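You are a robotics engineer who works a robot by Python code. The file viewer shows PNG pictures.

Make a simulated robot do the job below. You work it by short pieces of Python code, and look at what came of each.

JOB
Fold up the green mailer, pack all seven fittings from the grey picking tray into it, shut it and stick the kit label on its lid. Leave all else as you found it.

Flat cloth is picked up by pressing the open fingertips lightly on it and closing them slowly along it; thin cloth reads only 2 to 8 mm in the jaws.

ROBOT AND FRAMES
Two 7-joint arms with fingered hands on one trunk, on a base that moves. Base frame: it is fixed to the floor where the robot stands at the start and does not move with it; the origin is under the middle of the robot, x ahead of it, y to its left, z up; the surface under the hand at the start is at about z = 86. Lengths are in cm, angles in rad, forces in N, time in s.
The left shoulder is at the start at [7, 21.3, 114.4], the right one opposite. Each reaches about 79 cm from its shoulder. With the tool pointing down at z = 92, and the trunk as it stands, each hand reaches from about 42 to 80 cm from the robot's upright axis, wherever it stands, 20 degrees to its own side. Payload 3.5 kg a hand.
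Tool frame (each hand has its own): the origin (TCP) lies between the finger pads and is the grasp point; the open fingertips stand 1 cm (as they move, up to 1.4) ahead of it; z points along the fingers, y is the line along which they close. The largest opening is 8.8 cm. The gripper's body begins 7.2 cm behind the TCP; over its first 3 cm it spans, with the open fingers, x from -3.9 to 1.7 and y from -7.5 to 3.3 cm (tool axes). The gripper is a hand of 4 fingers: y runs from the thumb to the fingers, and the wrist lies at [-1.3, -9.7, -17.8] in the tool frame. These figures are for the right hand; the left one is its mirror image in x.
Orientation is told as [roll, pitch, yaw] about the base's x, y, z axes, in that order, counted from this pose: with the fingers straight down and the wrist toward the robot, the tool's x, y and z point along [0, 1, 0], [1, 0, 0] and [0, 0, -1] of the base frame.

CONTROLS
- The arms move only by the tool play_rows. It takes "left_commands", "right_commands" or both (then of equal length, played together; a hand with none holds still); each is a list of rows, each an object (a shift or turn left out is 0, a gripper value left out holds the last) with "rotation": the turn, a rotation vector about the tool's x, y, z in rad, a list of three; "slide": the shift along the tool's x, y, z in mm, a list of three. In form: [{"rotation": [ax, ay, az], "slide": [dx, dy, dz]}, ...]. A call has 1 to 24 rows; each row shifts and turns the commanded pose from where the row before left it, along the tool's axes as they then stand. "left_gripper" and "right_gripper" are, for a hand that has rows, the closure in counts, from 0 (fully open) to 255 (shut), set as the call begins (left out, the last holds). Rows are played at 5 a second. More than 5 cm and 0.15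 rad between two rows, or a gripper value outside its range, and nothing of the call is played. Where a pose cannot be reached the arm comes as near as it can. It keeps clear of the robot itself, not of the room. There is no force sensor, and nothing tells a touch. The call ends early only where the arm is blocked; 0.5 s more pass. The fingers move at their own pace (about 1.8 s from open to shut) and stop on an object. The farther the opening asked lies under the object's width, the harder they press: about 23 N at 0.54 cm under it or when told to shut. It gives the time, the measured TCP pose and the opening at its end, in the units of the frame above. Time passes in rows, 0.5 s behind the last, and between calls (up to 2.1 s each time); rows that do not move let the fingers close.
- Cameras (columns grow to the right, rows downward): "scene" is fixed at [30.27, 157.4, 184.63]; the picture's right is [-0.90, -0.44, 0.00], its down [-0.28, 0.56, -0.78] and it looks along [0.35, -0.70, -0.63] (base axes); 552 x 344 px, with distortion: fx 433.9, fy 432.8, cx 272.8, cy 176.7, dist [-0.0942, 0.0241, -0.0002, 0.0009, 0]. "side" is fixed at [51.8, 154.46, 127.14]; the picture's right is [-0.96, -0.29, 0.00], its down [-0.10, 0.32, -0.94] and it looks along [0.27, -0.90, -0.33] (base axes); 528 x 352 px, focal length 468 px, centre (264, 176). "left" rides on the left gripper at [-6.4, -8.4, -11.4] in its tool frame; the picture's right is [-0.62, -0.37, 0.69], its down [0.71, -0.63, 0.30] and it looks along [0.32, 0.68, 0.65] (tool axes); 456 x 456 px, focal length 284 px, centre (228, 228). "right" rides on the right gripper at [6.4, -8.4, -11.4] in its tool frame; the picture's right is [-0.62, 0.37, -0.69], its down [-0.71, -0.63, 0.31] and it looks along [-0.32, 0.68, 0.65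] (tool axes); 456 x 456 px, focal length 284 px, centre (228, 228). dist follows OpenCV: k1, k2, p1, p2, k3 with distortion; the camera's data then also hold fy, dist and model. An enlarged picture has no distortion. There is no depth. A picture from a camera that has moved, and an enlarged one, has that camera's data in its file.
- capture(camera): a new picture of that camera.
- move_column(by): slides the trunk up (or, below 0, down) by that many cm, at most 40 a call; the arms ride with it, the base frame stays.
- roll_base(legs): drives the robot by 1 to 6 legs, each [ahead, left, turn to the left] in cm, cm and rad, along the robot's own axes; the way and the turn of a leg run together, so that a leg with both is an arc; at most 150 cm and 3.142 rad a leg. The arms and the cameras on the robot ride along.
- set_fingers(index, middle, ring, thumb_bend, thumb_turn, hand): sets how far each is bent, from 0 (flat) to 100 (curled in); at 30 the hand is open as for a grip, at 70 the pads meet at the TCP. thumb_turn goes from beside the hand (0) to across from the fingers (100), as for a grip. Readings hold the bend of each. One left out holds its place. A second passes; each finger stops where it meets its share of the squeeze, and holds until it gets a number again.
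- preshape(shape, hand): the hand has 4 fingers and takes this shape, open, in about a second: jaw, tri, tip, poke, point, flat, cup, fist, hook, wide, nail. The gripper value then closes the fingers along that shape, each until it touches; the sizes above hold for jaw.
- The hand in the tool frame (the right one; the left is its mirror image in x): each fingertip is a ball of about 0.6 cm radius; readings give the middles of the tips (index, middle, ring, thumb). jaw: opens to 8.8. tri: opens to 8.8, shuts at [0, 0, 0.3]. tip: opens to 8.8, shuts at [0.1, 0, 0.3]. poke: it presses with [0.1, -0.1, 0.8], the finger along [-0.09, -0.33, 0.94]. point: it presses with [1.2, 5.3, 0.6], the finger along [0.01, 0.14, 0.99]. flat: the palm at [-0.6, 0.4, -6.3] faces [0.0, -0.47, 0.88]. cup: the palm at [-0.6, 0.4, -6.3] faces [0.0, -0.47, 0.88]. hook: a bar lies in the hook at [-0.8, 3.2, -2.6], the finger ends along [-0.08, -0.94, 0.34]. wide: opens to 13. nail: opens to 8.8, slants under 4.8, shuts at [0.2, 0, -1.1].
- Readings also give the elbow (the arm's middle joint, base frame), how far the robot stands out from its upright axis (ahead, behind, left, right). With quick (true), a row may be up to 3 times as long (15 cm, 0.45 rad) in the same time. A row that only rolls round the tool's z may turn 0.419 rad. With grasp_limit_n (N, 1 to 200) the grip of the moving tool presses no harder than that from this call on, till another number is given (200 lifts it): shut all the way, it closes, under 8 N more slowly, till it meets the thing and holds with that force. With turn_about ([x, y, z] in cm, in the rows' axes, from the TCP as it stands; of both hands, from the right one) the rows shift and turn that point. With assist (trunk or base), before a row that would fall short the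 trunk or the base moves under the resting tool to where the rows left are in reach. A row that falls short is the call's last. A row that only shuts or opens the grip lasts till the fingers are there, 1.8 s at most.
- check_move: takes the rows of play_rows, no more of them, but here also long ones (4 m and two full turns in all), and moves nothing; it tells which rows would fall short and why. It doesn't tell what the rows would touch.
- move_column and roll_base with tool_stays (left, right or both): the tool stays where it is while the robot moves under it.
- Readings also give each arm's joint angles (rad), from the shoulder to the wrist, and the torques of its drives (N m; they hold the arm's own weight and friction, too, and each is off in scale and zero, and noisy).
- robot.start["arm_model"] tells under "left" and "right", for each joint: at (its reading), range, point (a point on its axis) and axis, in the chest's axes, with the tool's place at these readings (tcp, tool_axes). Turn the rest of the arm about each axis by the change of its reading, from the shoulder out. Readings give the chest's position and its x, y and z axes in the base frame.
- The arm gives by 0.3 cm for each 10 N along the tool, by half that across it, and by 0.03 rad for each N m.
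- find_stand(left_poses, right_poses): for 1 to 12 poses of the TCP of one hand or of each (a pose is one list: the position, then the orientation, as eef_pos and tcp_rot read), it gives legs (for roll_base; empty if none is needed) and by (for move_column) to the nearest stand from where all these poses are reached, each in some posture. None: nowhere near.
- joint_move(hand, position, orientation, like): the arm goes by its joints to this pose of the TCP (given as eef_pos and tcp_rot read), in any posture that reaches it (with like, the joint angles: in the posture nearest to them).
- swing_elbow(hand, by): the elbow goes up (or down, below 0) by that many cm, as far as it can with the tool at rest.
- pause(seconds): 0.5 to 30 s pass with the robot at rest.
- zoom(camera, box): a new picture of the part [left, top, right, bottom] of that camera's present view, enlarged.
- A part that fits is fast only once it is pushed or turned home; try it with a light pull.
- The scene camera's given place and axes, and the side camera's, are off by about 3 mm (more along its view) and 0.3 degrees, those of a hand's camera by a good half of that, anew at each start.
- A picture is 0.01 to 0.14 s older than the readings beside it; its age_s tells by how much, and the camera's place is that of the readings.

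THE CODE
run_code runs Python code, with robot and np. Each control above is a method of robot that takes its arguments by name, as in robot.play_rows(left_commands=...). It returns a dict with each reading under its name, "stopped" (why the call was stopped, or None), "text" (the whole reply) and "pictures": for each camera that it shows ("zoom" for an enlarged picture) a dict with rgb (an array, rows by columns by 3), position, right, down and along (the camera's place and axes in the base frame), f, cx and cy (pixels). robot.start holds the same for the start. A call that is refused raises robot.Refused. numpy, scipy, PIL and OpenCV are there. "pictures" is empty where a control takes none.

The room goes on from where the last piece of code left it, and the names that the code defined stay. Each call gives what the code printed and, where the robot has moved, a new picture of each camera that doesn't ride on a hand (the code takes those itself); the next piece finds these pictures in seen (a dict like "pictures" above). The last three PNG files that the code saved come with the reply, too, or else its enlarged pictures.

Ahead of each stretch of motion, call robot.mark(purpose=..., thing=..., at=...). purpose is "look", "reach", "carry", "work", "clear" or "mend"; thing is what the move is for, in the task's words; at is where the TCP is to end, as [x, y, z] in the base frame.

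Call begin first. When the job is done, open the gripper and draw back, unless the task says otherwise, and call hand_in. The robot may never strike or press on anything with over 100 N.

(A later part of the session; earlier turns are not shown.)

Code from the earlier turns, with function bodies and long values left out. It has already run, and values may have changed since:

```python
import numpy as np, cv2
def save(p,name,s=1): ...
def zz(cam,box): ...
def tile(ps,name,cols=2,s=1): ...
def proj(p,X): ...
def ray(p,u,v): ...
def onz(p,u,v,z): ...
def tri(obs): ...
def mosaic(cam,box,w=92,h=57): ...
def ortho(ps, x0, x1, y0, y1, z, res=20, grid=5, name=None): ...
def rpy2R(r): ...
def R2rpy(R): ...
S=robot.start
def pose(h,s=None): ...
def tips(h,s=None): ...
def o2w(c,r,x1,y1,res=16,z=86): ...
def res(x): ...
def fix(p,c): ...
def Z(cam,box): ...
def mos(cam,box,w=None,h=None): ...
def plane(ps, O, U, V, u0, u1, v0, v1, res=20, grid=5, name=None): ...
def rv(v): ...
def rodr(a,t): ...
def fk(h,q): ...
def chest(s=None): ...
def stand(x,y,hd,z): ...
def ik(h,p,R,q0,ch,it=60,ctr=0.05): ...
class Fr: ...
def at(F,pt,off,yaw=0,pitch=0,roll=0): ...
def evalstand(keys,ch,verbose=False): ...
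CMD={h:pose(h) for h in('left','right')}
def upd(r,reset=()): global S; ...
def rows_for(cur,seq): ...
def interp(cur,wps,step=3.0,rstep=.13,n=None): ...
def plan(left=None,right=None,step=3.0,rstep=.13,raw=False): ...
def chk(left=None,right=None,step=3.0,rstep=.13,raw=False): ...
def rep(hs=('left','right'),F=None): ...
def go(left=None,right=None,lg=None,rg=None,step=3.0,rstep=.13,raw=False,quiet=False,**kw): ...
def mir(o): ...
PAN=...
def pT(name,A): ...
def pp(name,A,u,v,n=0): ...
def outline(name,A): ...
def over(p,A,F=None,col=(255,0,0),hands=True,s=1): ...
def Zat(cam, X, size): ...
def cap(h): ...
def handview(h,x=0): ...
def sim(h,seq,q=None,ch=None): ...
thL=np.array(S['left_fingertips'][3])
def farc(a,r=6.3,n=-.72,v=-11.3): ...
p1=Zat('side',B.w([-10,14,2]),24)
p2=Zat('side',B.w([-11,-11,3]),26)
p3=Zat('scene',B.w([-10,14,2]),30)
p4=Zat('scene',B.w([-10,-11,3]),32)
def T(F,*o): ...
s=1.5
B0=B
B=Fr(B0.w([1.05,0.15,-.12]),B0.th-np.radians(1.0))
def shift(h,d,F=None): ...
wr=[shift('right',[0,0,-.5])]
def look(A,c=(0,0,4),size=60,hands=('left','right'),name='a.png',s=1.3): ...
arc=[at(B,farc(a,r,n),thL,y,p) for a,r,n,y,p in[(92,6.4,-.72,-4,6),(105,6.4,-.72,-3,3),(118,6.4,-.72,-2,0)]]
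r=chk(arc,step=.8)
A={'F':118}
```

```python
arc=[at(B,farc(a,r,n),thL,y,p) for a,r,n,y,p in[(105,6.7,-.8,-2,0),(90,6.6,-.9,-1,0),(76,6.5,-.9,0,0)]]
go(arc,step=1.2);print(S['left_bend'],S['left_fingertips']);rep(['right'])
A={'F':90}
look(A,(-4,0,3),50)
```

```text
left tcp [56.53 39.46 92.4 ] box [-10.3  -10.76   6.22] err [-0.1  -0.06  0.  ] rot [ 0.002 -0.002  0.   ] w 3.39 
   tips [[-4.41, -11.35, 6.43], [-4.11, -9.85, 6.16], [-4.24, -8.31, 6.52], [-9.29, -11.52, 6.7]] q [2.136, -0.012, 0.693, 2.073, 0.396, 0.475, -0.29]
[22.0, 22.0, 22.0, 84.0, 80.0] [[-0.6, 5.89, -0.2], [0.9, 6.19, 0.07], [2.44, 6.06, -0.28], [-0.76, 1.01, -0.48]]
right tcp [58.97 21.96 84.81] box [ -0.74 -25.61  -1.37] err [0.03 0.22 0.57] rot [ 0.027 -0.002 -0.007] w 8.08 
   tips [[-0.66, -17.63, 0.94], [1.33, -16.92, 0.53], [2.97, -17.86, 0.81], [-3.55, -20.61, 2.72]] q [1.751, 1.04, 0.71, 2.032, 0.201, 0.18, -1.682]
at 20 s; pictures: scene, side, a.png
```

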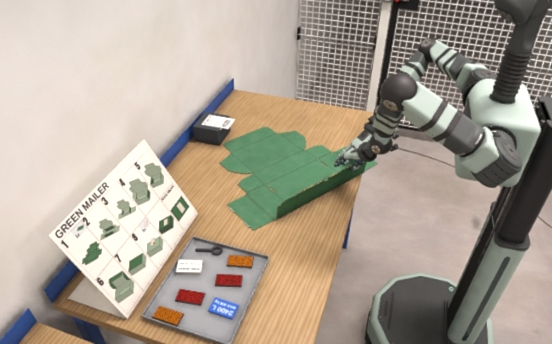

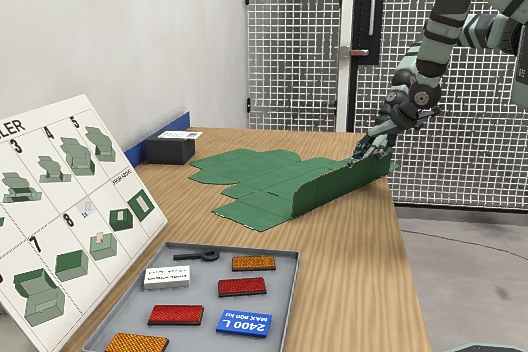

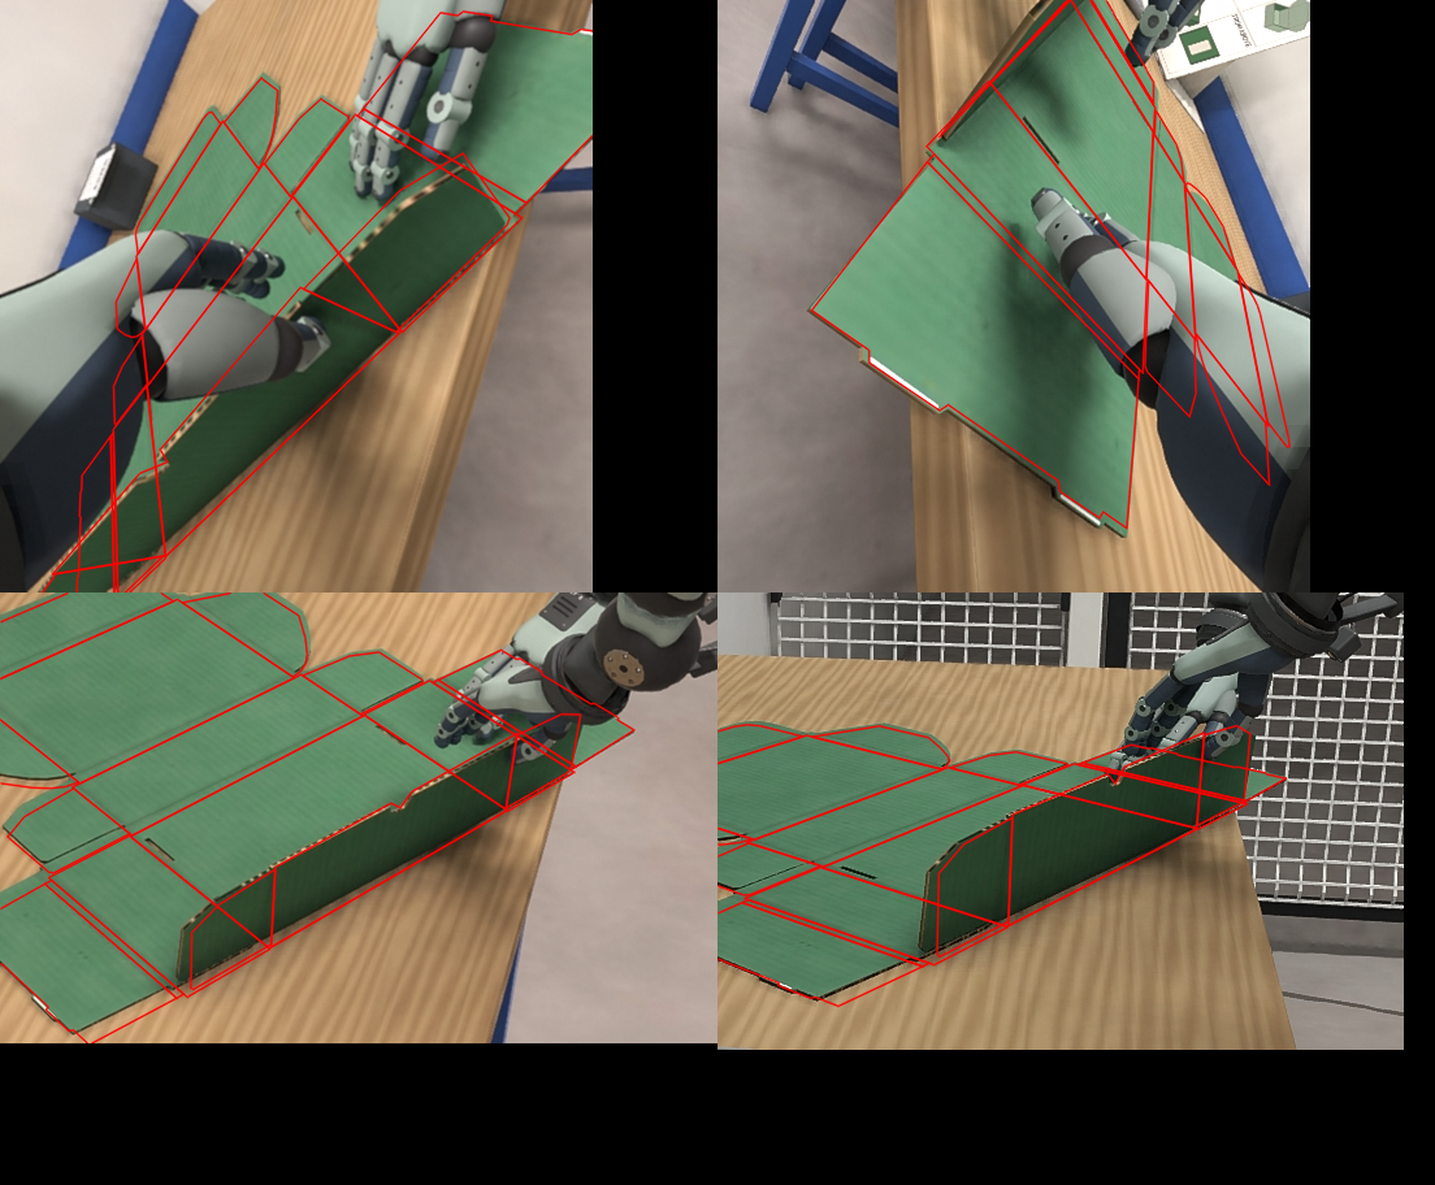

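```python
robot.mark(purpose='reach',thing='green mailer front wall',at=[float(v) for v in B.w([-9.3,-9.5,6])])
go([at(B,[-9.6,-10,6.0],[0,0,0],0,0)]*3,lg=90,raw=True);print(S['left_bend'],S['left_fingertips'])
B=Fr(B.w([0.38,0.03,0]),B.th-np.radians(1.25))
A={'F':80}
look(A,(-4,0,3),50)
```

```text
left tcp [57.35 39.9  92.25] box [ -9.74 -10.01   6.07] err [-0.14 -0.01  0.07] rot [ 0.002 -0.004  0.   ] w 5.57 
   tips [[-6.36, -10.52, 5.73], [-6.37, -9.04, 5.78], [-6.26, -7.72, 6.13], [-13.34, -9.98, 5.85]] q [2.124, 0.0, 0.674, 2.046, 0.372, 0.461, -0.326]
[44.0, 44.0, 44.0, 45.0, 99.0] [[-0.51, 3.38, 0.35], [0.97, 3.37, 0.31], [2.29, 3.48, -0.04], [0.03, -3.6, 0.21]]
at 21 s; pictures: scene, side, a.png
```

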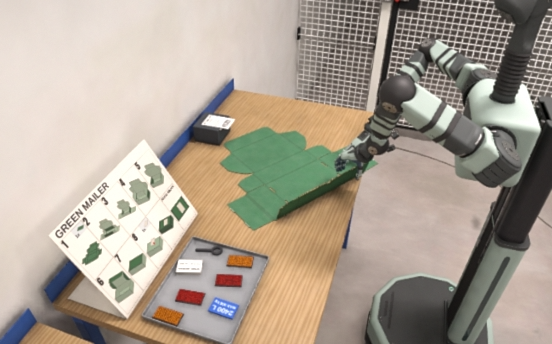

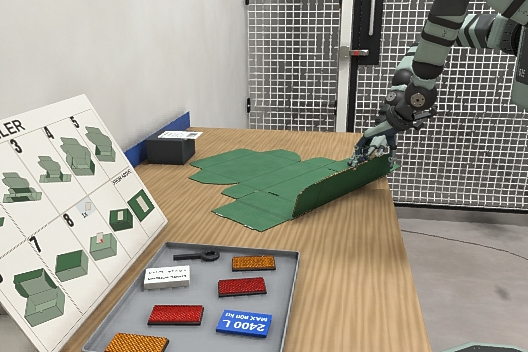

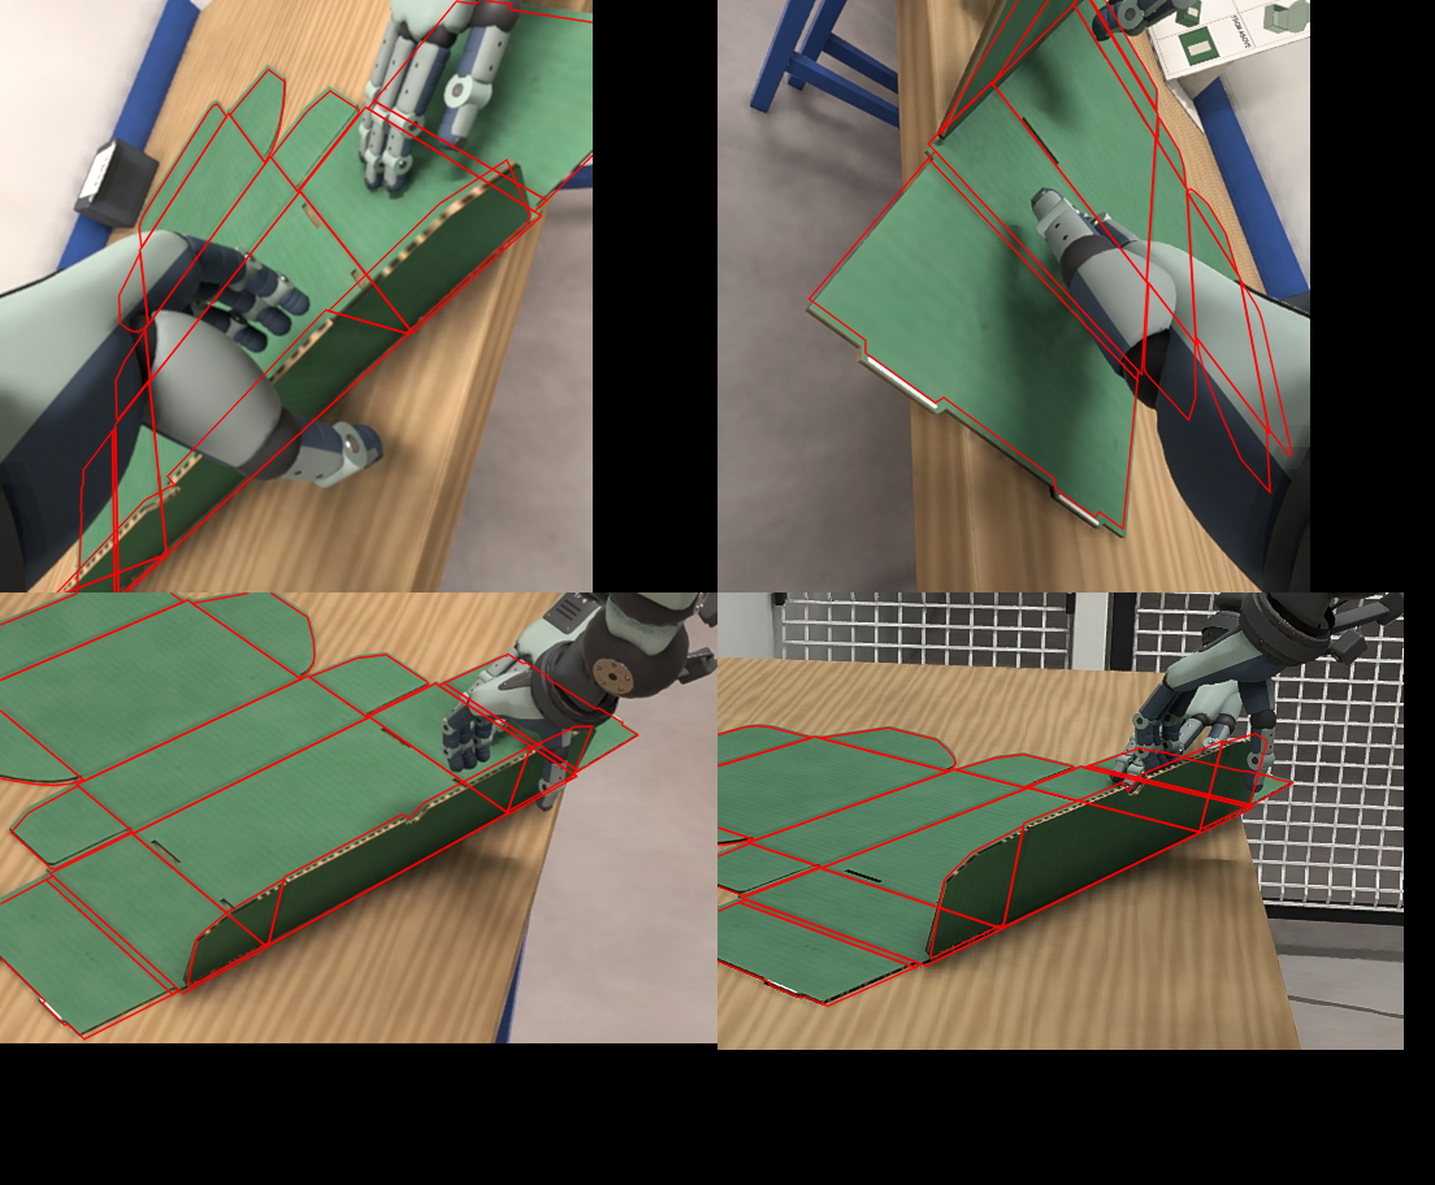

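```python
thL=np.array(S['left_fingertips'][3])
robot.mark(purpose='work',thing='green mailer front wall',at=[float(v) for v in B.w([-0.3,-9,5])])
arc=[at(B,farc(a,6.7-(a-75)*.011,-.78,-9),thL,0,0) for a in(75,88,100,112,124,132,139)]
r=chk(arc,step=1.2)
if 'short' not in r['text']:
    go(arc,step=1.2);rep(['right'])
    A={'F':138};look(A,(-4,0,3),50,name='b.png')
    go([at(B,farc(112,6.6,-.9,-8),thL,0,0),at(B,[-8.3,-7,6.0],[0,0,0],0,0)],step=2)
    A={'F':90};look(A,(-4,0,3),50)
```

```text
check 9 rows: every row is in reach
left fingertips at the last pose, as now bent (base frame): [[69.0, 34.9, 90.8], [69.6, 36.2, 90.8], [70.3, 37.4, 91.1], [63.0, 38.4, 90.9]]
left tcp [66.05 36.91 91.39] box [-0.77 -9.12  5.21] err [-0.19 -0.09  0.48] rot [0.001 0.003 0.001] w 5.7 
   tips [[2.61, -9.63, 4.85], [2.59, -8.15, 4.89], [2.7, -6.83, 5.24], [-4.5, -9.09, 5.02]] q [2.0, -0.103, 0.656, 1.613, 0.319, 0.19, -0.442]
right tcp [58.82 21.73 84.82] box [ -0.59 -25.93  -1.36] err [-0.01 -0.06  0.58] rot [ 0.024 -0.001 -0.008] w 8.08 
   tips [[-0.67, -17.94, 0.92], [1.29, -17.18, 0.57], [2.96, -18.1, 0.79], [-3.51, -20.98, 2.72]] q [1.751, 1.038, 0.709, 2.032, 0.202, 0.18, -1.682]
left tcp [60.14 42.03 92.38] box [-8.33 -7.12  6.2 ] err [-0.03 -0.12  0.2 ] rot [ 0.    -0.001  0.003] w 5.5 
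   tips [[-4.95, -7.62, 5.85], [-4.97, -6.14, 5.89], [-4.86, -4.82, 6.24], [-11.7, -7.08, 6.05]] q [2.122, 0.054, 0.606, 1.969, 0.274, 0.374, -0.457]
at 25 s; pictures: scene, side, b.png, a.png
```

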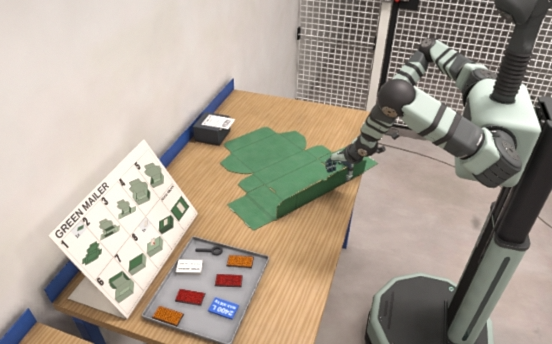

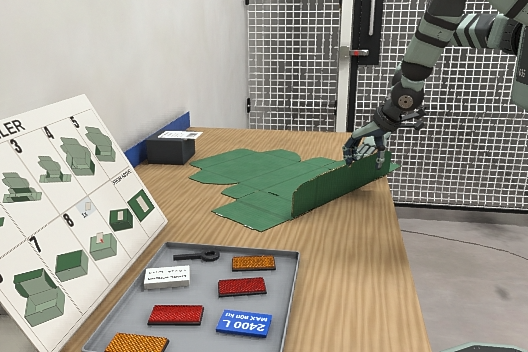

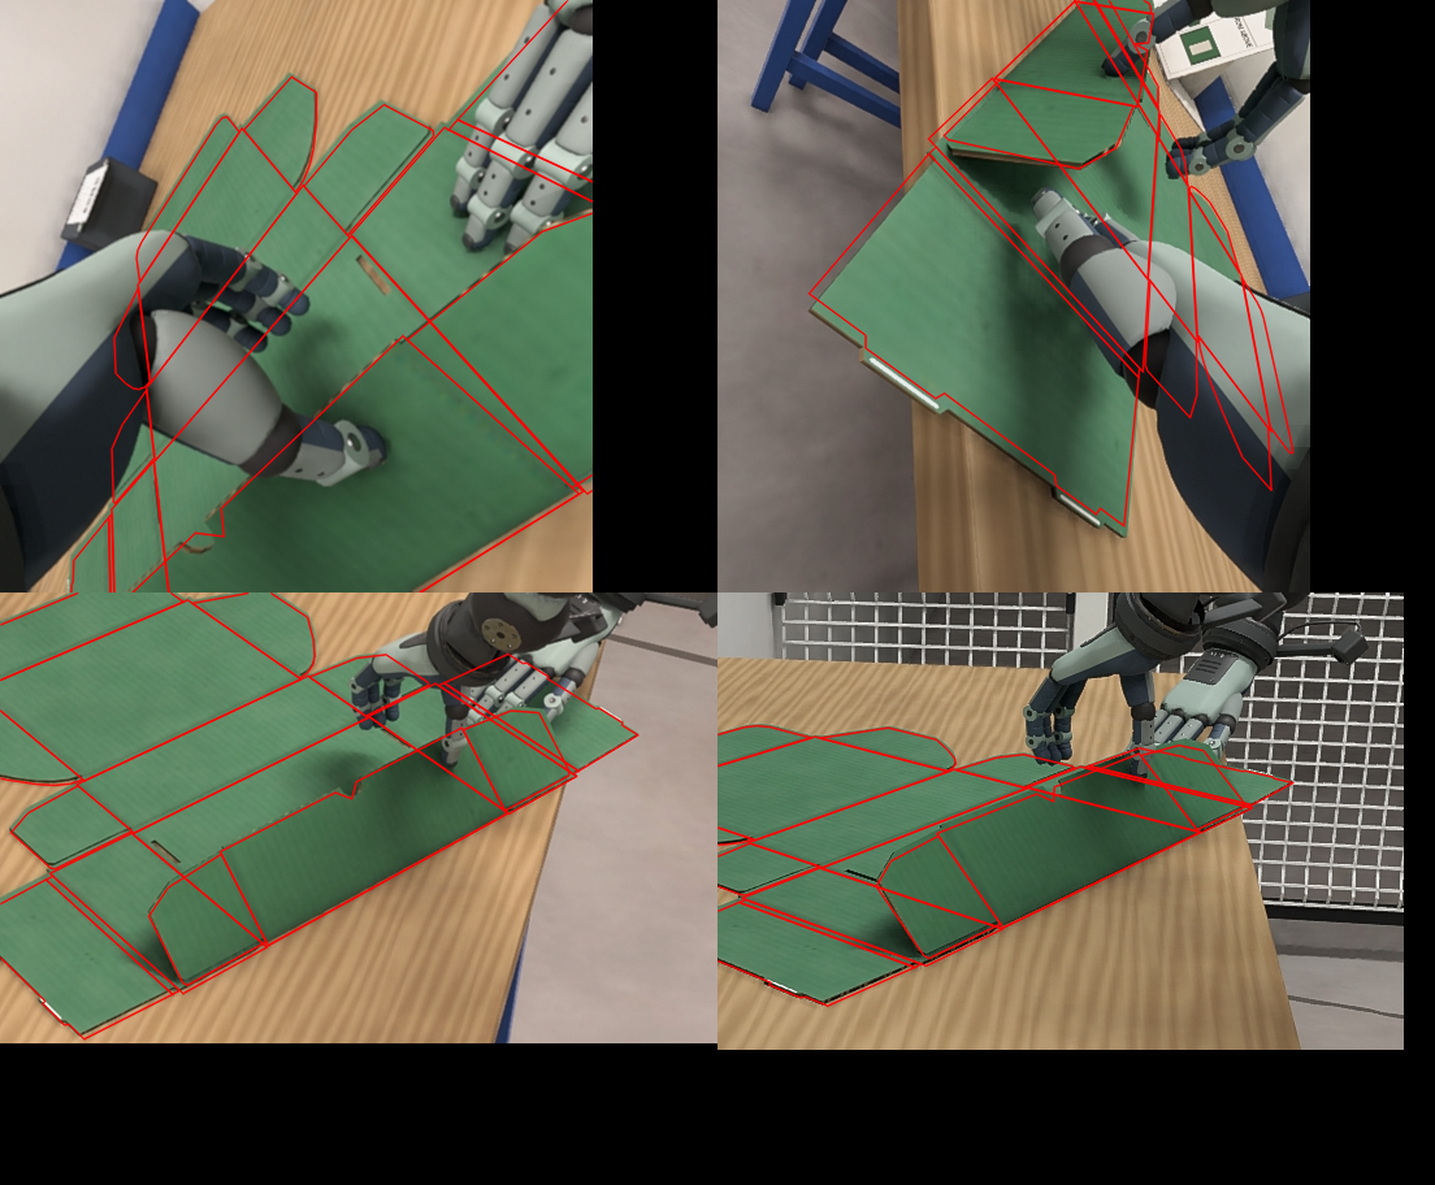

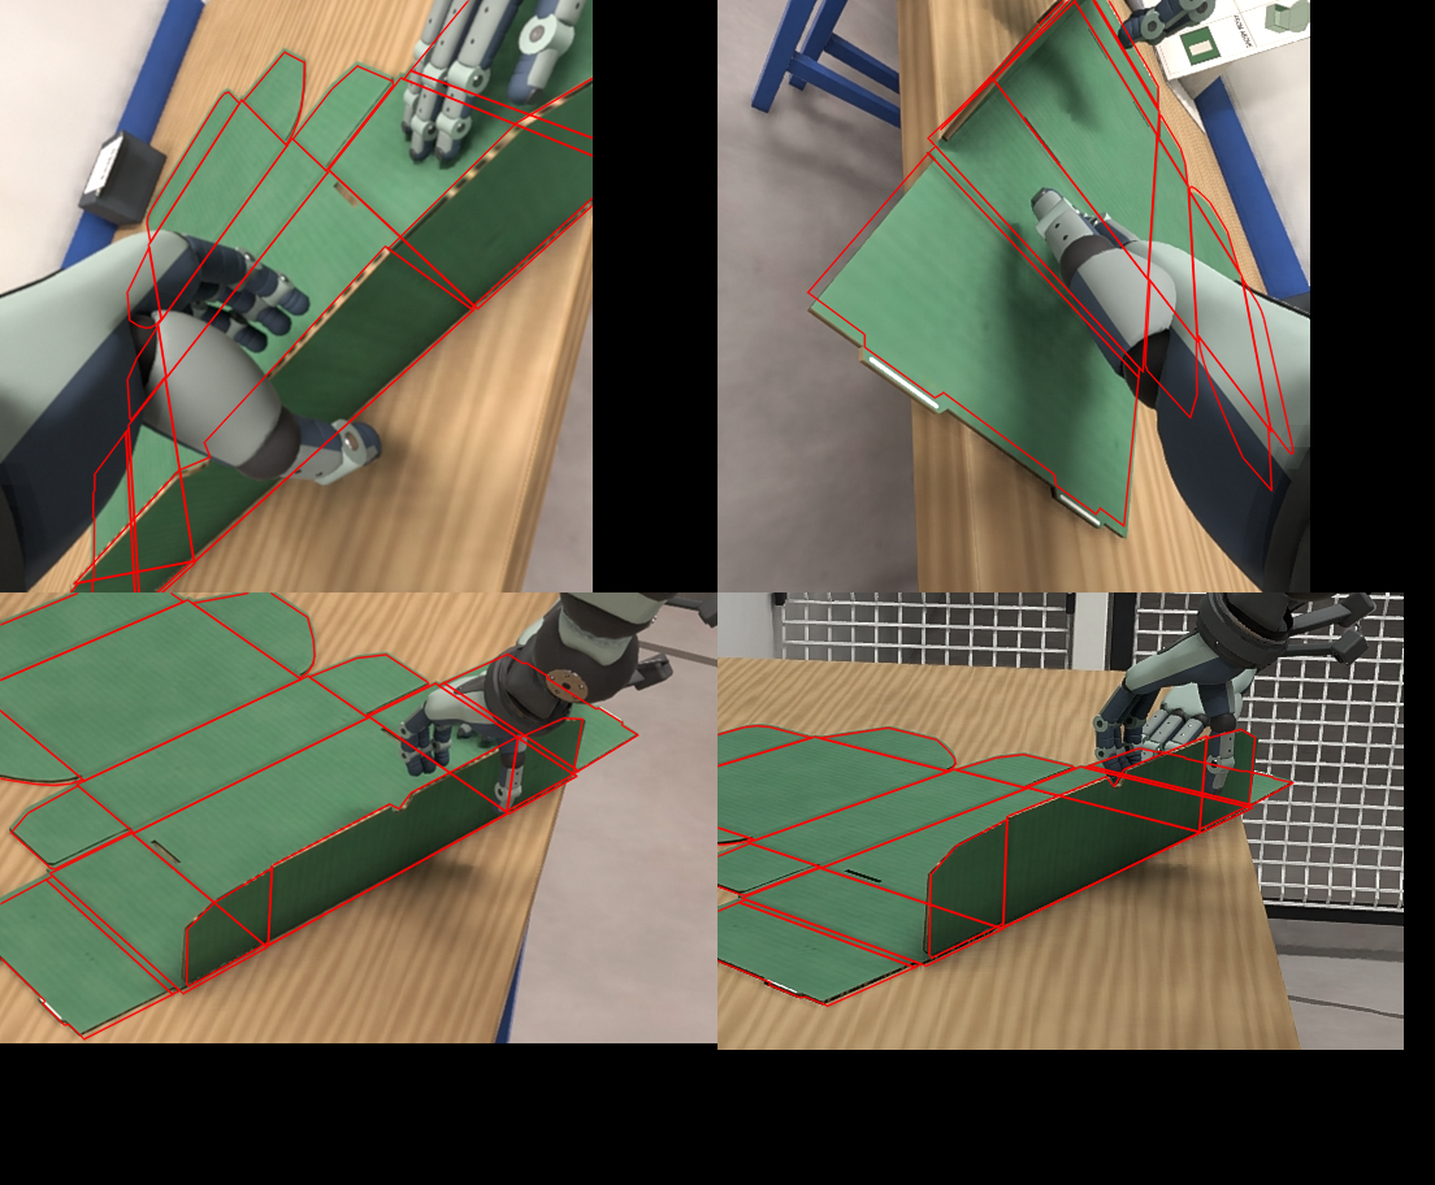

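```python
def two(a,b,l1,l2,out):
    d=np.linalg.norm(b-a);e=(b-a)/d
    if d>=l1+l2: return a+e*d*l1/(l1+l2)
    x=(l1*l1-l2*l2+d*d)/(2*d);o=out-(out@e)*e;o/=np.linalg.norm(o)
    return a+e*x+o*np.sqrt(max(l1*l1-x*x,0))
def seg(a,b,r1,r2,nm,n=4): return [(a+(b-a)*t,r1+(r2-r1)*t,nm) for t in np.linspace(0,1,n)]
def handsph(h,tp):
    m=np.array([1,1,1.]) if h=='right' else np.array([-1,1,1.]);tp=np.array(tp)*m;L=[]
    for i,(mc,nm) in enumerate(zip([(0.7,2.6,-6.9),(-1.0,2.9,-6.9),(-2.7,2.5,-6.9)],['idx','mid','ring'])):
        mc=np.array(mc);pip=two(mc,tp[i],4.1,3.5 if i!=1 else 3.8,np.array([0,1,-.5]))
        L+=seg(mc,pip,.7,.72,nm+'1')+seg(pip,tp[i],.72,.6,nm+'2')[1:-1]+[(tp[i],.6,nm+'T')]
    side=tp[3][0]>2
    b=np.array([1.5,-2.7,-7.9]) if side else np.array([0,-2.4,-8.]);mc=two(b,tp[3],3.8,4.9,np.array([1,-.3,0]) if side else np.array([0,-1,0.]))
    L+=seg(b,mc,1.25,.9,'th1')+seg(mc,tp[3],.8,.65,'th2',5)[1:-1]+[(tp[3],.65,'thT')]
    for x in(.6,-1.1,-2.8): L+=seg(np.array([x,1.7,-7.3]),np.array([x,-3.8,-9.8]),1.1,1.6,'palm')
    L+=[(np.array([-1.3,-5.3,-12.2])+np.array([np.cos(a),.8*np.sin(a),-.6*np.sin(a)])*2.2,1.3,'flange') for a in np.arange(8)*np.pi/4]
    L+=[(np.array([-1.3,-7.3,-14.8]),2.6,'neck'),(np.array([-1.3,-9.7,-17.8]),3.5,'wrist'),(np.array([6.4,-9.2,-12.2]),2.,'cam'),(np.array([3.7,-7.3,-12.]),1.,'cam')]
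    return np.array([l[0] for l in L])*m,np.array([l[1] for l in L]),[l[2] for l in L]
def polydist(X,name,A):
    R,t=pT(name,A);Y=(X-t)@R;o=np.array(PAN[name][3],np.float32)
    d2=np.array([max(0,-cv2.pointPolygonTest(o,(float(y[0]),float(y[1])),True)) for y in Y])
    return np.hypot(d2,Y[:,2]+.08)-.08
def clear(h,ps,A,tp=None,F=None,q=None,thr=1.0,show=True,skip=()):
    F=F or B;tp=S[h+'_fingertips'] if tp is None else tp
    P,r,nm=handsph(h,tp);X=ps[0]+P@ps[1].T;nm=list(nm)
    if q is not None:
        c,Rc=chest();pts=fk(h,q)[2]@Rc.T+c
        ex=seg(pts[4],pts[3],4,4.5,'fore',7);X=np.vstack([X,[e[0] for e in ex]]);r=np.r_[r,[e[1] for e in ex]];nm+=[e[2] for e in ex]
    Xl=F.l(X);o=[]
    for n in PAN:
        if n in skip: continue
        d=polydist(Xl,n,A)-r;k=d.argmin()
        if d[k]<thr:o.append('%s:%s %.1f'%(n,nm[k],d[k]))
    on=(X[:,0]-61.2+(X[:,1]+14.4)*.135)>-.5
    d=np.where(on,X[:,2]-86.02-r,9);k=d.argmin()
    if d[k]<thr:o.append('table:%s %.1f'%(nm[k],d[k]))
    if show: print('   ',', '.join(o))
    return o
JAW={'right':np.array(robot.start['right_fingertips']),'left':np.array(robot.start['left_fingertips'])}
FLAT={'right':np.array([[0.94,7.94,-2.09],[-0.94,8.88,-1.61],[-2.75,7.88,-1.54],[3.44,4.71,-3.96]])};FLAT['left']=FLAT['right']*[-1,1,1]
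SHUT={'right':np.array([[0.5,0.6,0.3],[-0.9,0.6,0.3],[-2.3,0.6,0],[0,-0.7,0.3]])};SHUT['left']=SHUT['right']*[-1,1,1]
def trial(h,items,tp,q=None,thr=.8,ch=None,F=None):
    q=np.array(S[h+'_joint angles']) if q is None else q;cur=CMD[h]
    for lab,ps,A_ in items:
        for p_ in interp(cur,[ps],6,.3): q,e,m,pts=ik(h,*p_,q,ch or chest(),30)
        cur=ps
        print(lab,'ik %.1f/%.2f'%(e,m),clear(h,ps,A_,tp,F=F,q=q if ch is None else None,thr=thr,show=False))
    return q
for u,pit,yw in[(-2.5,-3,0),(-3.2,-3,0),(-3,-3,-15)]:
    hold=at(B,[u,-5,.5],JAW['left'][1],yw,pit)
    trial('left',[('hold %s K%d'%((u,pit,yw),k),hold,{'F':90,'K':k,'D':d}) for k,d in[(125,3),(136,4)]],JAW['left'],thr=1.5)
def karc(a,r,v=-11,n=-.78): return pp('K',{'K':a},8.2+r,v,n)
it=[('under',at(B,[17,-11,.75],FLAT['right'][1],88,12),{'F':90,'K':12,'Ker':25,'Wr':10})]
for a,r,y,p,ro,off in[(25,8.5,92,12,0,1),(45,8,100,12,10,1),(70,7,112,10,25,0),(90,6.5,118,5,35,0),(115,6.5,115,0,25,0),(136,6.5,105,0,15,0)]:
    it.append((str(a),at(B,karc(a,r),FLAT['right'][off],y,p,ro),{'F':90,'K':a}))
trial('right',it,FLAT['right'])
```

```text
hold (-2.5, -3, 0) K125 ik 0.0/0.52 ['base:midT -0.1', 'F:palm 0.4', 'table:midT 0.1']
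hold (-2.5, -3, 0) K136 ik 0.0/0.58 ['base:midT -0.1', 'F:palm 0.4', 'D:flange -0.1', 'T:wrist -2.0', 'table:midT 0.1']
hold (-3.2, -3, 0) K125 ik 0.0/0.53 ['base:midT -0.1', 'F:palm 0.1', 'table:midT 0.1']
hold (-3.2, -3, 0) K136 ik 0.0/0.59 ['base:midT -0.1', 'F:palm 0.1', 'D:flange 0.4', 'T:wrist -1.5', 'table:midT 0.1']
hold (-3, -3, -15) K125 ik 0.0/0.57 ['base:midT -0.1', 'F:palm 0.0', 'table:midT 0.1']
hold (-3, -3, -15) K136 ik 0.0/0.62 ['base:midT -0.1', 'F:palm 0.0', 'D:flange -0.0', 'T:wrist -2.1', 'table:midT 0.1']
under ik 0.0/1.09 ['K:idxT -0.3', 'D:mid2 -0.2', 'Ker:thT -0.7', 'Wr:mid2 -0.7', 'table:ringT 0.0']
25 ik 0.0/1.11 ['K:idxT -0.4', 'D:mid2 -0.3', 'Ker:idxT -0.1', 'Wr:ring1 -0.7']
45 ik 0.0/0.91 ['K:midT 0.0', 'D:mid2 -0.1', 'Ker:idxT 0.2', 'Wr:mid1 -0.8']
70 ik 2.3/0.02 ['K:idxT 0.0', 'D:idx2 0.3', 'Wr:thT -0.2']
90 ik 4.8/0.02 ['K:idxT 0.0', 'D:idxT 0.8', 'Wr:thT 0.6']
115 ik 0.0/0.43 ['K:idxT 0.0', 'D:idxT 0.8']
136 ik 0.0/0.72 ['K:idxT 0.0', 'D:idxT 0.8']
at 25 s; pictures: none, as the robot has not moved
```

```python
def backarc(F,par):
    it=[]
    for a,r,y,p,ro,off in par:
        it.append((str(a),at(F,karc(a,r),FLAT['right'][off],y,p,ro),{'F':90,'K':a}))
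    return it
for par in([(25,8.5,90,12,0,1),(45,8,92,12,15,1),(70,7,98,8,35,0),(90,6.5,102,3,45,0),(112,6.5,102,0,35,0),(131,6.5,100,0,25,0)],
           [(25,8.5,90,12,0,1),(45,8,94,10,10,1),(70,7,100,0,25,0),(90,6.5,104,-5,30,0),(112,6.5,102,-5,25,0),(131,6.5,100,-5,20,0)]):
    q=trial('right',backarc(B,par),FLAT['right']);print(q.round(2))
print(B.ori(90,0,30)[:,0]@B.R)
```

```text
25 ik 0.0/1.14 ['K:idxT -0.3', 'D:mid2 -0.3', 'Ker:idxT -0.0', 'Wr:ring1 -0.7']
45 ik 0.0/1.07 ['K:midT 0.0', 'D:mid2 -0.2', 'Ker:mid2 0.4', 'Wr:mid1 -0.7']
70 ik 0.0/0.45 ['K:idxT 0.0', 'D:idx2 0.3', 'Ker:idx2 0.8', 'Wr:th2 0.0']
90 ik 1.9/0.36 ['K:idxT 0.0', 'D:idxT 0.8', 'Wr:thT 0.1']
112 ik 0.0/0.71 ['K:idxT 0.0', 'D:idxT 0.8']
131 ik 0.0/0.94 ['K:idxT 0.0', 'D:idxT 0.8']
[ 1.74  0.54  0.55  1.18 -0.09 -0.91 -1.25]
25 ik 0.0/1.14 ['K:idxT -0.3', 'D:mid2 -0.3', 'Ker:idxT -0.0', 'Wr:ring1 -0.7']
45 ik 0.0/1.10 ['K:midT 0.0', 'D:mid2 -0.2', 'Ker:idxT 0.4', 'Wr:mid2 -0.7']
70 ik 0.0/0.59 ['K:idxT 0.0', 'D:idx2 0.2', 'Ker:idx2 0.8', 'Wr:th2 -0.1']
90 ik 0.0/0.37 ['K:idxT 0.0', 'D:idx2 0.7', 'Wr:thT -0.4']
112 ik 0.0/0.85 ['K:idxT 0.0', 'D:idxT 0.8', 'Wr:thT 0.4']
131 ik 0.0/0.89 ['K:idxT 0.0', 'D:idxT 0.8']
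[ 1.83  0.49  0.48  1.24 -0.02 -0.85 -1.29]
[-8.66025404e-01  9.41677439e-17  5.00000000e-01]
at 25 s; pictures: none, as the robot has not moved
```

```python
robot.mark(purpose='reach',thing='green mailer front wall',at=[float(v) for v in B.w([-8.3,-7,5.8])])
go([at(B,[-8.3,-7,5.8],[0,0,0],0,0)],lg=255,grasp_limit_n=15,quiet=True)
if S['left_grip_width']>0.6: go([CMD['left']]*3,raw=True,quiet=True)
rep(['left'])
def rot_about(ps,c,ax,ang):
    Rm=rodr(np.asarray(ax)/np.linalg.norm(ax),np.radians(ang));return c+Rm@(ps[0]-c),Rm@ps[1]
c=B.w([7.6,29,0]);ax=B.R@np.array([21.3,-10.35,0])
pin=CMD['left']
lift=[rot_about(pin,c,ax,-a) for a in(4,8,12)];print([B.l(l[0]).round(1) for l in lift])
wr=[at(B,[3,-19,3.5],FLAT['right'][1],84,0),at(B,[14,-25,3.5],FLAT['right'][1],88,8),at(B,[16,-24.5,1.4],FLAT['right'][1],88,12)]
robot.mark(purpose='work',thing='green mailer back wall',at=[float(v) for v in wr[-1][0]])
Q=plan(right=wr,step=2.5)['right'];Ls=interp(pin,lift,1.5)
Lq=[pin]*(len(Q)-3)+Ls
r=chk(Lq,Q,raw=True)
if 'short' not in r['text'] and S['left_grip_width']<.6:
    go(Lq,Q,raw=True)
    A={'F':90};look(None,(8,-3,3),62)
```

```text
left tcp [59.96 42.03 92.18] box [-8.49 -7.2   6.  ] err [-0.19 -0.2   0.2 ] rot [0.003 0.001 0.002] w 1.47 
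   tips [[-7.28, -7.69, 5.73], [-7.39, -6.31, 5.69], [-7.22, -4.86, 6.01], [-9.97, -7.3, 5.88]] q [2.108, 0.072, 0.621, 1.969, 0.291, 0.377, -0.471]
[array([-8.1, -6.5,  8.5]), array([-7.8, -5.9, 11.2]), array([-7.4, -5.1, 13.9])]
check 12 rows: every row is in reach
left fingertips at the last pose, as now bent (base frame): [[62.4, 42.4, 99.9], [63.0, 43.7, 99.6], [63.8, 44.9, 99.7], [60.5, 44.0, 100.1]]
right fingertips at the last pose, as now bent (base frame): [[72.0, 15.6, 88.0], [74.1, 15.6, 87.8], [75.3, 14.1, 87.9], [68.2, 13.6, 89.1]]
at 27 s; pictures: scene, side
```

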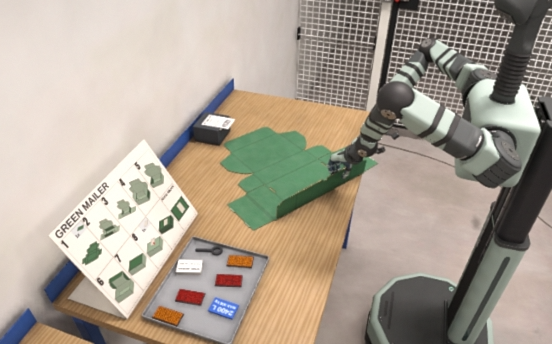

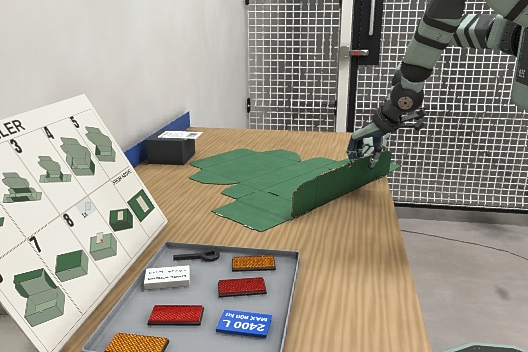

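```python
r=robot.capture(camera='left');print(r['text'][:900])
tile([r['pictures']['left'],Z('left',[130,170,290,330]),Zat('side',B.w([-8,-7,7]),20),Zat('scene',B.w([-8,-7,7]),24)],'a.png',2,1.3)
```

```text
taken
at 27 s; pictures: a.png
```

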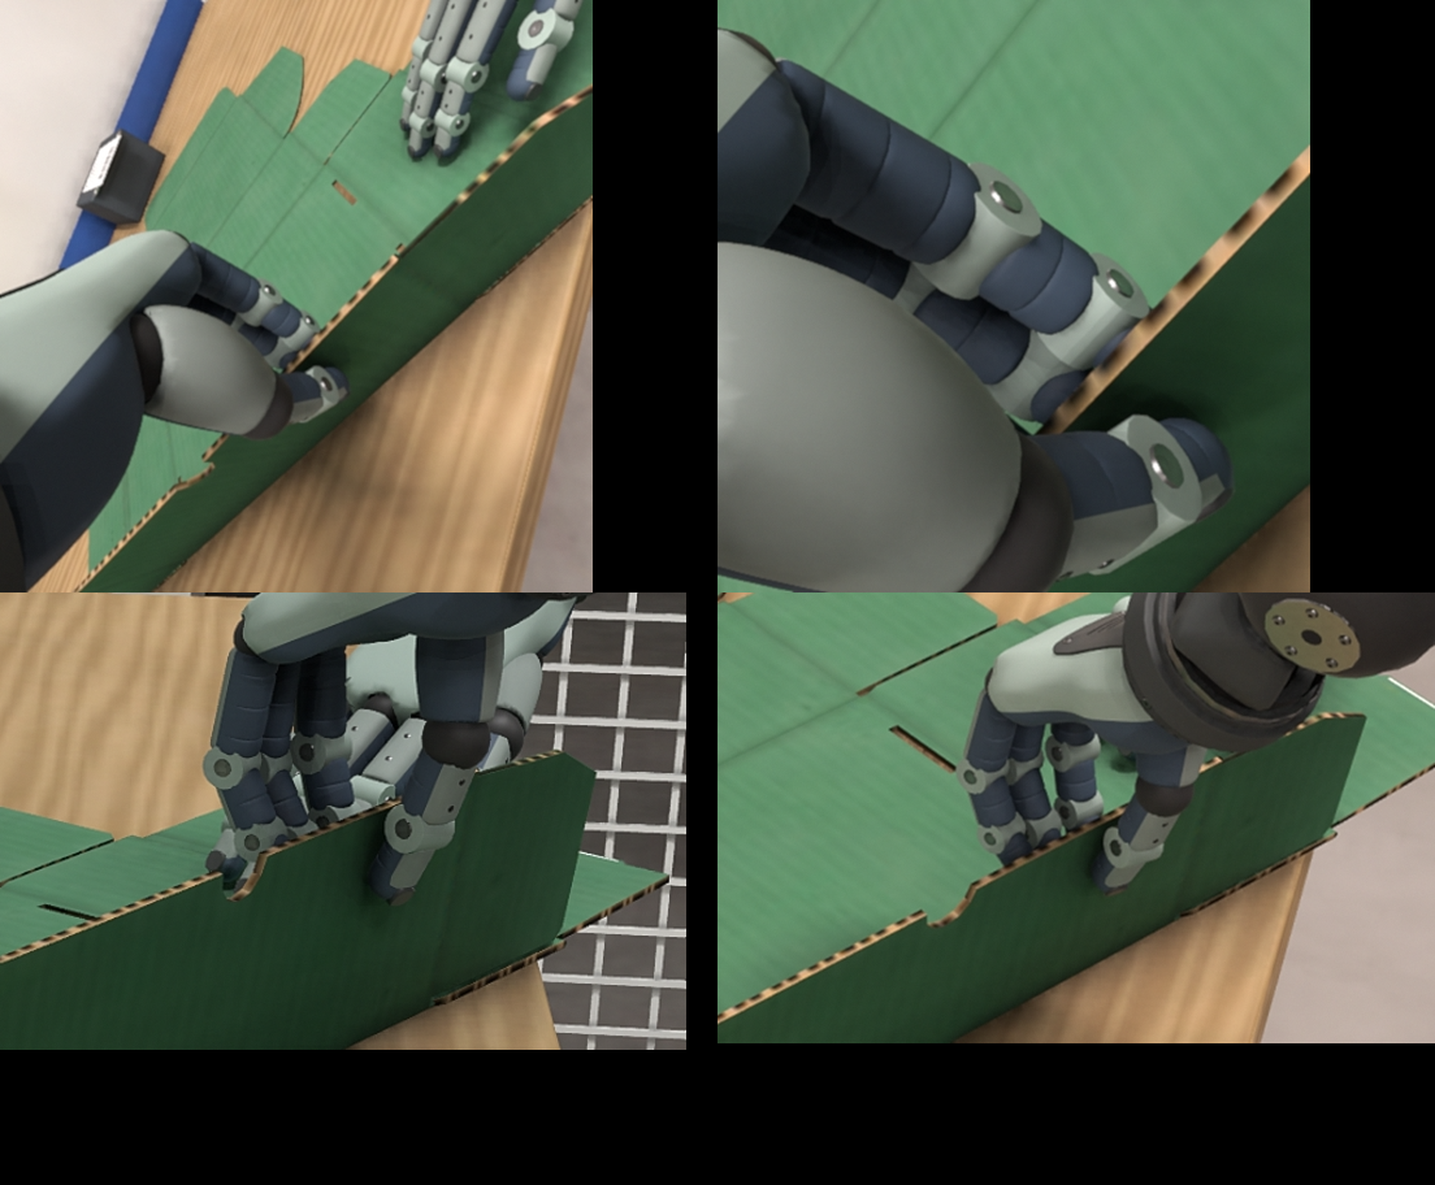

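```python
go([pin]*len(Q),Q,raw=True,lg=255,grasp_limit_n=200)
if S['left_grip_width']<.5:
    go(Ls,raw=True)
    A={'F':90};look(None,(8,-3,3),62)
```

```text
left tcp [60.12 41.95 92.14] box [-8.32 -7.2   5.96] err [-0.02 -0.2   0.16] rot [ 0.002 -0.002 -0.001] w 0.0 
   tips [[-8.1, -7.68, 5.7], [-8.09, -6.16, 5.69], [-8.17, -4.89, 6.01], [-9.16, -7.19, 5.79]] q [2.108, 0.073, 0.621, 1.97, 0.288, 0.379, -0.475]
right tcp [69.34  8.92 84.32] box [ 14.49 -32.82  -1.86] err [-0.28 -0.    0.16] rot [-0.001  0.005  0.003] w 8.08 
   tips [[13.79, -25.4, 1.84], [15.71, -24.45, 1.51], [17.42, -25.27, 1.74], [11.19, -28.92, 3.0]] q [1.632, 1.1, 0.705, 1.388, -0.052, -0.543, -1.854]
left tcp [ 61.43  43.35 100.06] box [-7.75 -5.37 13.88] err [-0.36 -0.23  0.03] rot [ 0.001 -0.    -0.005] w 0.0 
   tips [[-7.56, -5.89, 13.69], [-7.56, -4.4, 13.4], [-7.78, -3.23, 13.47], [-8.59, -5.53, 13.8]] q [2.265, 0.237, 0.654, 1.883, 0.244, -0.07, -0.476]
at 31 s; pictures: scene, side, a.png
```

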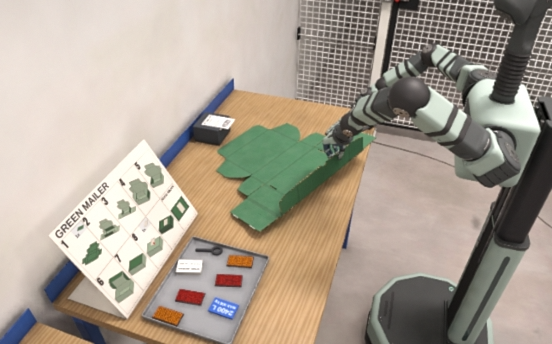

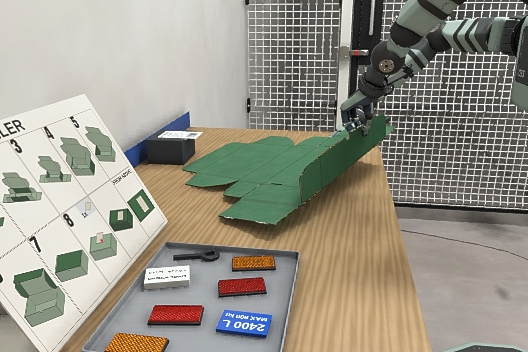

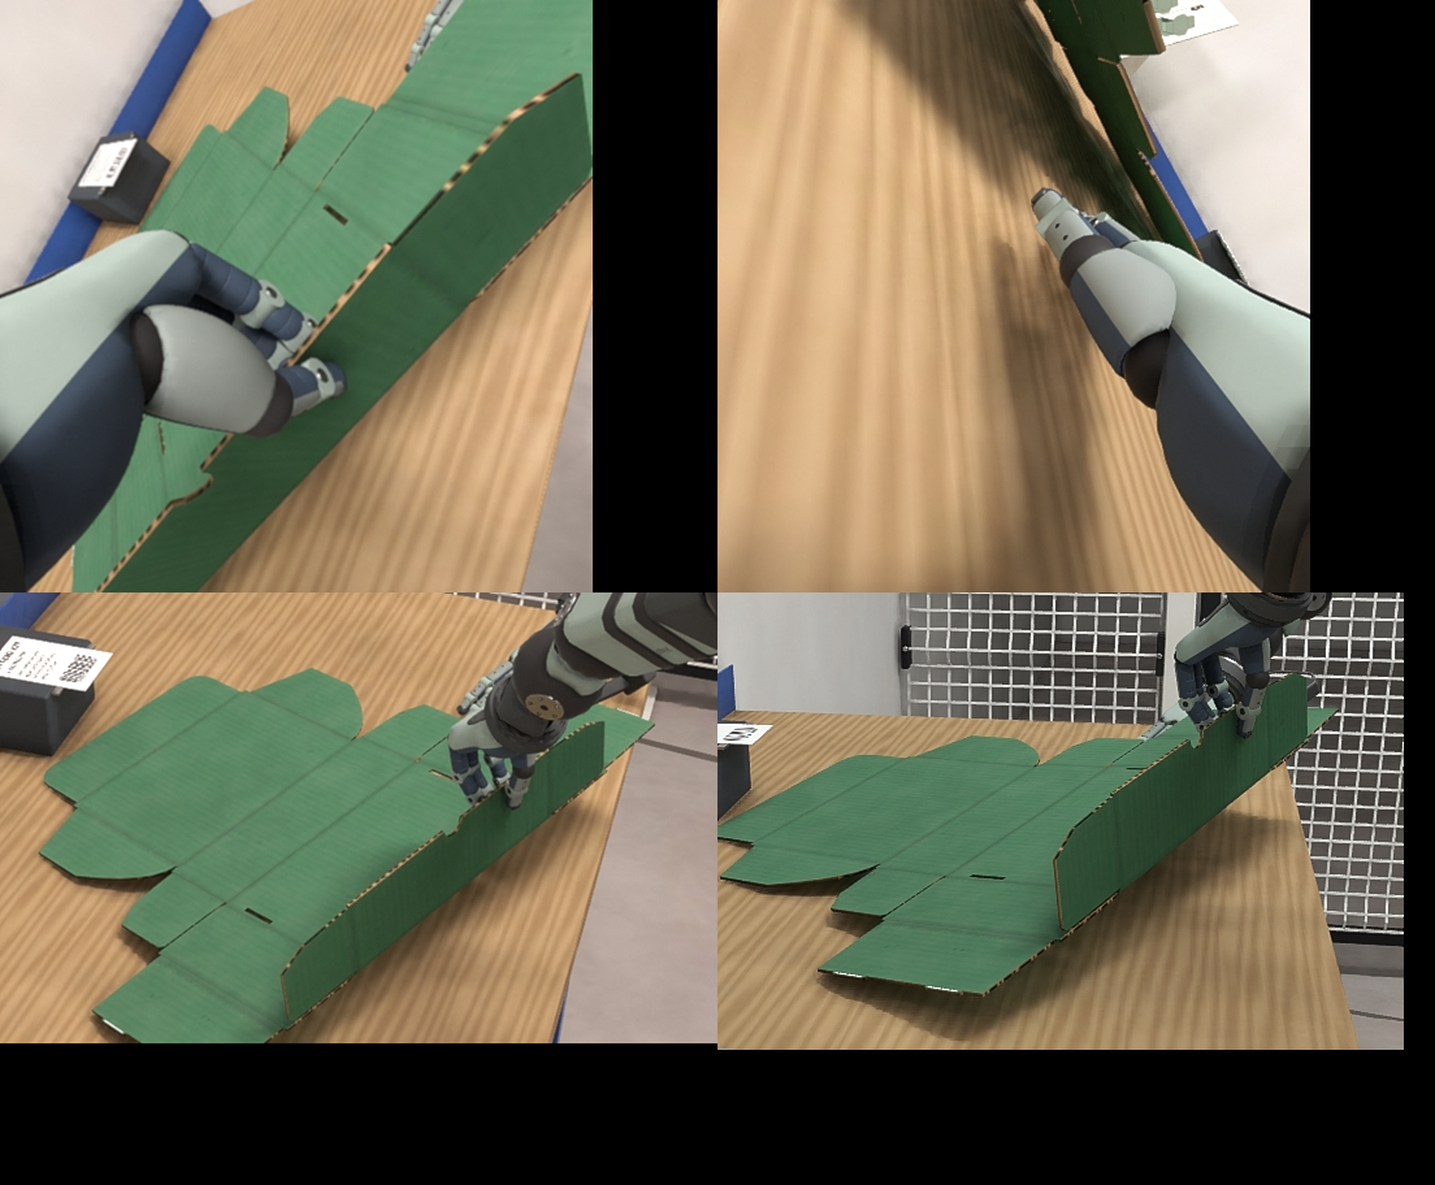

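```python
p1=Zat('side',B.w([20,-12,6]),36);p2=Zat('scene',B.w([20,-12,6]),40);p3=Zat('side',B.w([30,14,1]),30);p4=Zat('scene',B.w([30,14,1]),36)
tile([p1,p2,p3,p4],'a.png',2,1.5)
```

```text
at 31 s; pictures: a.png
```

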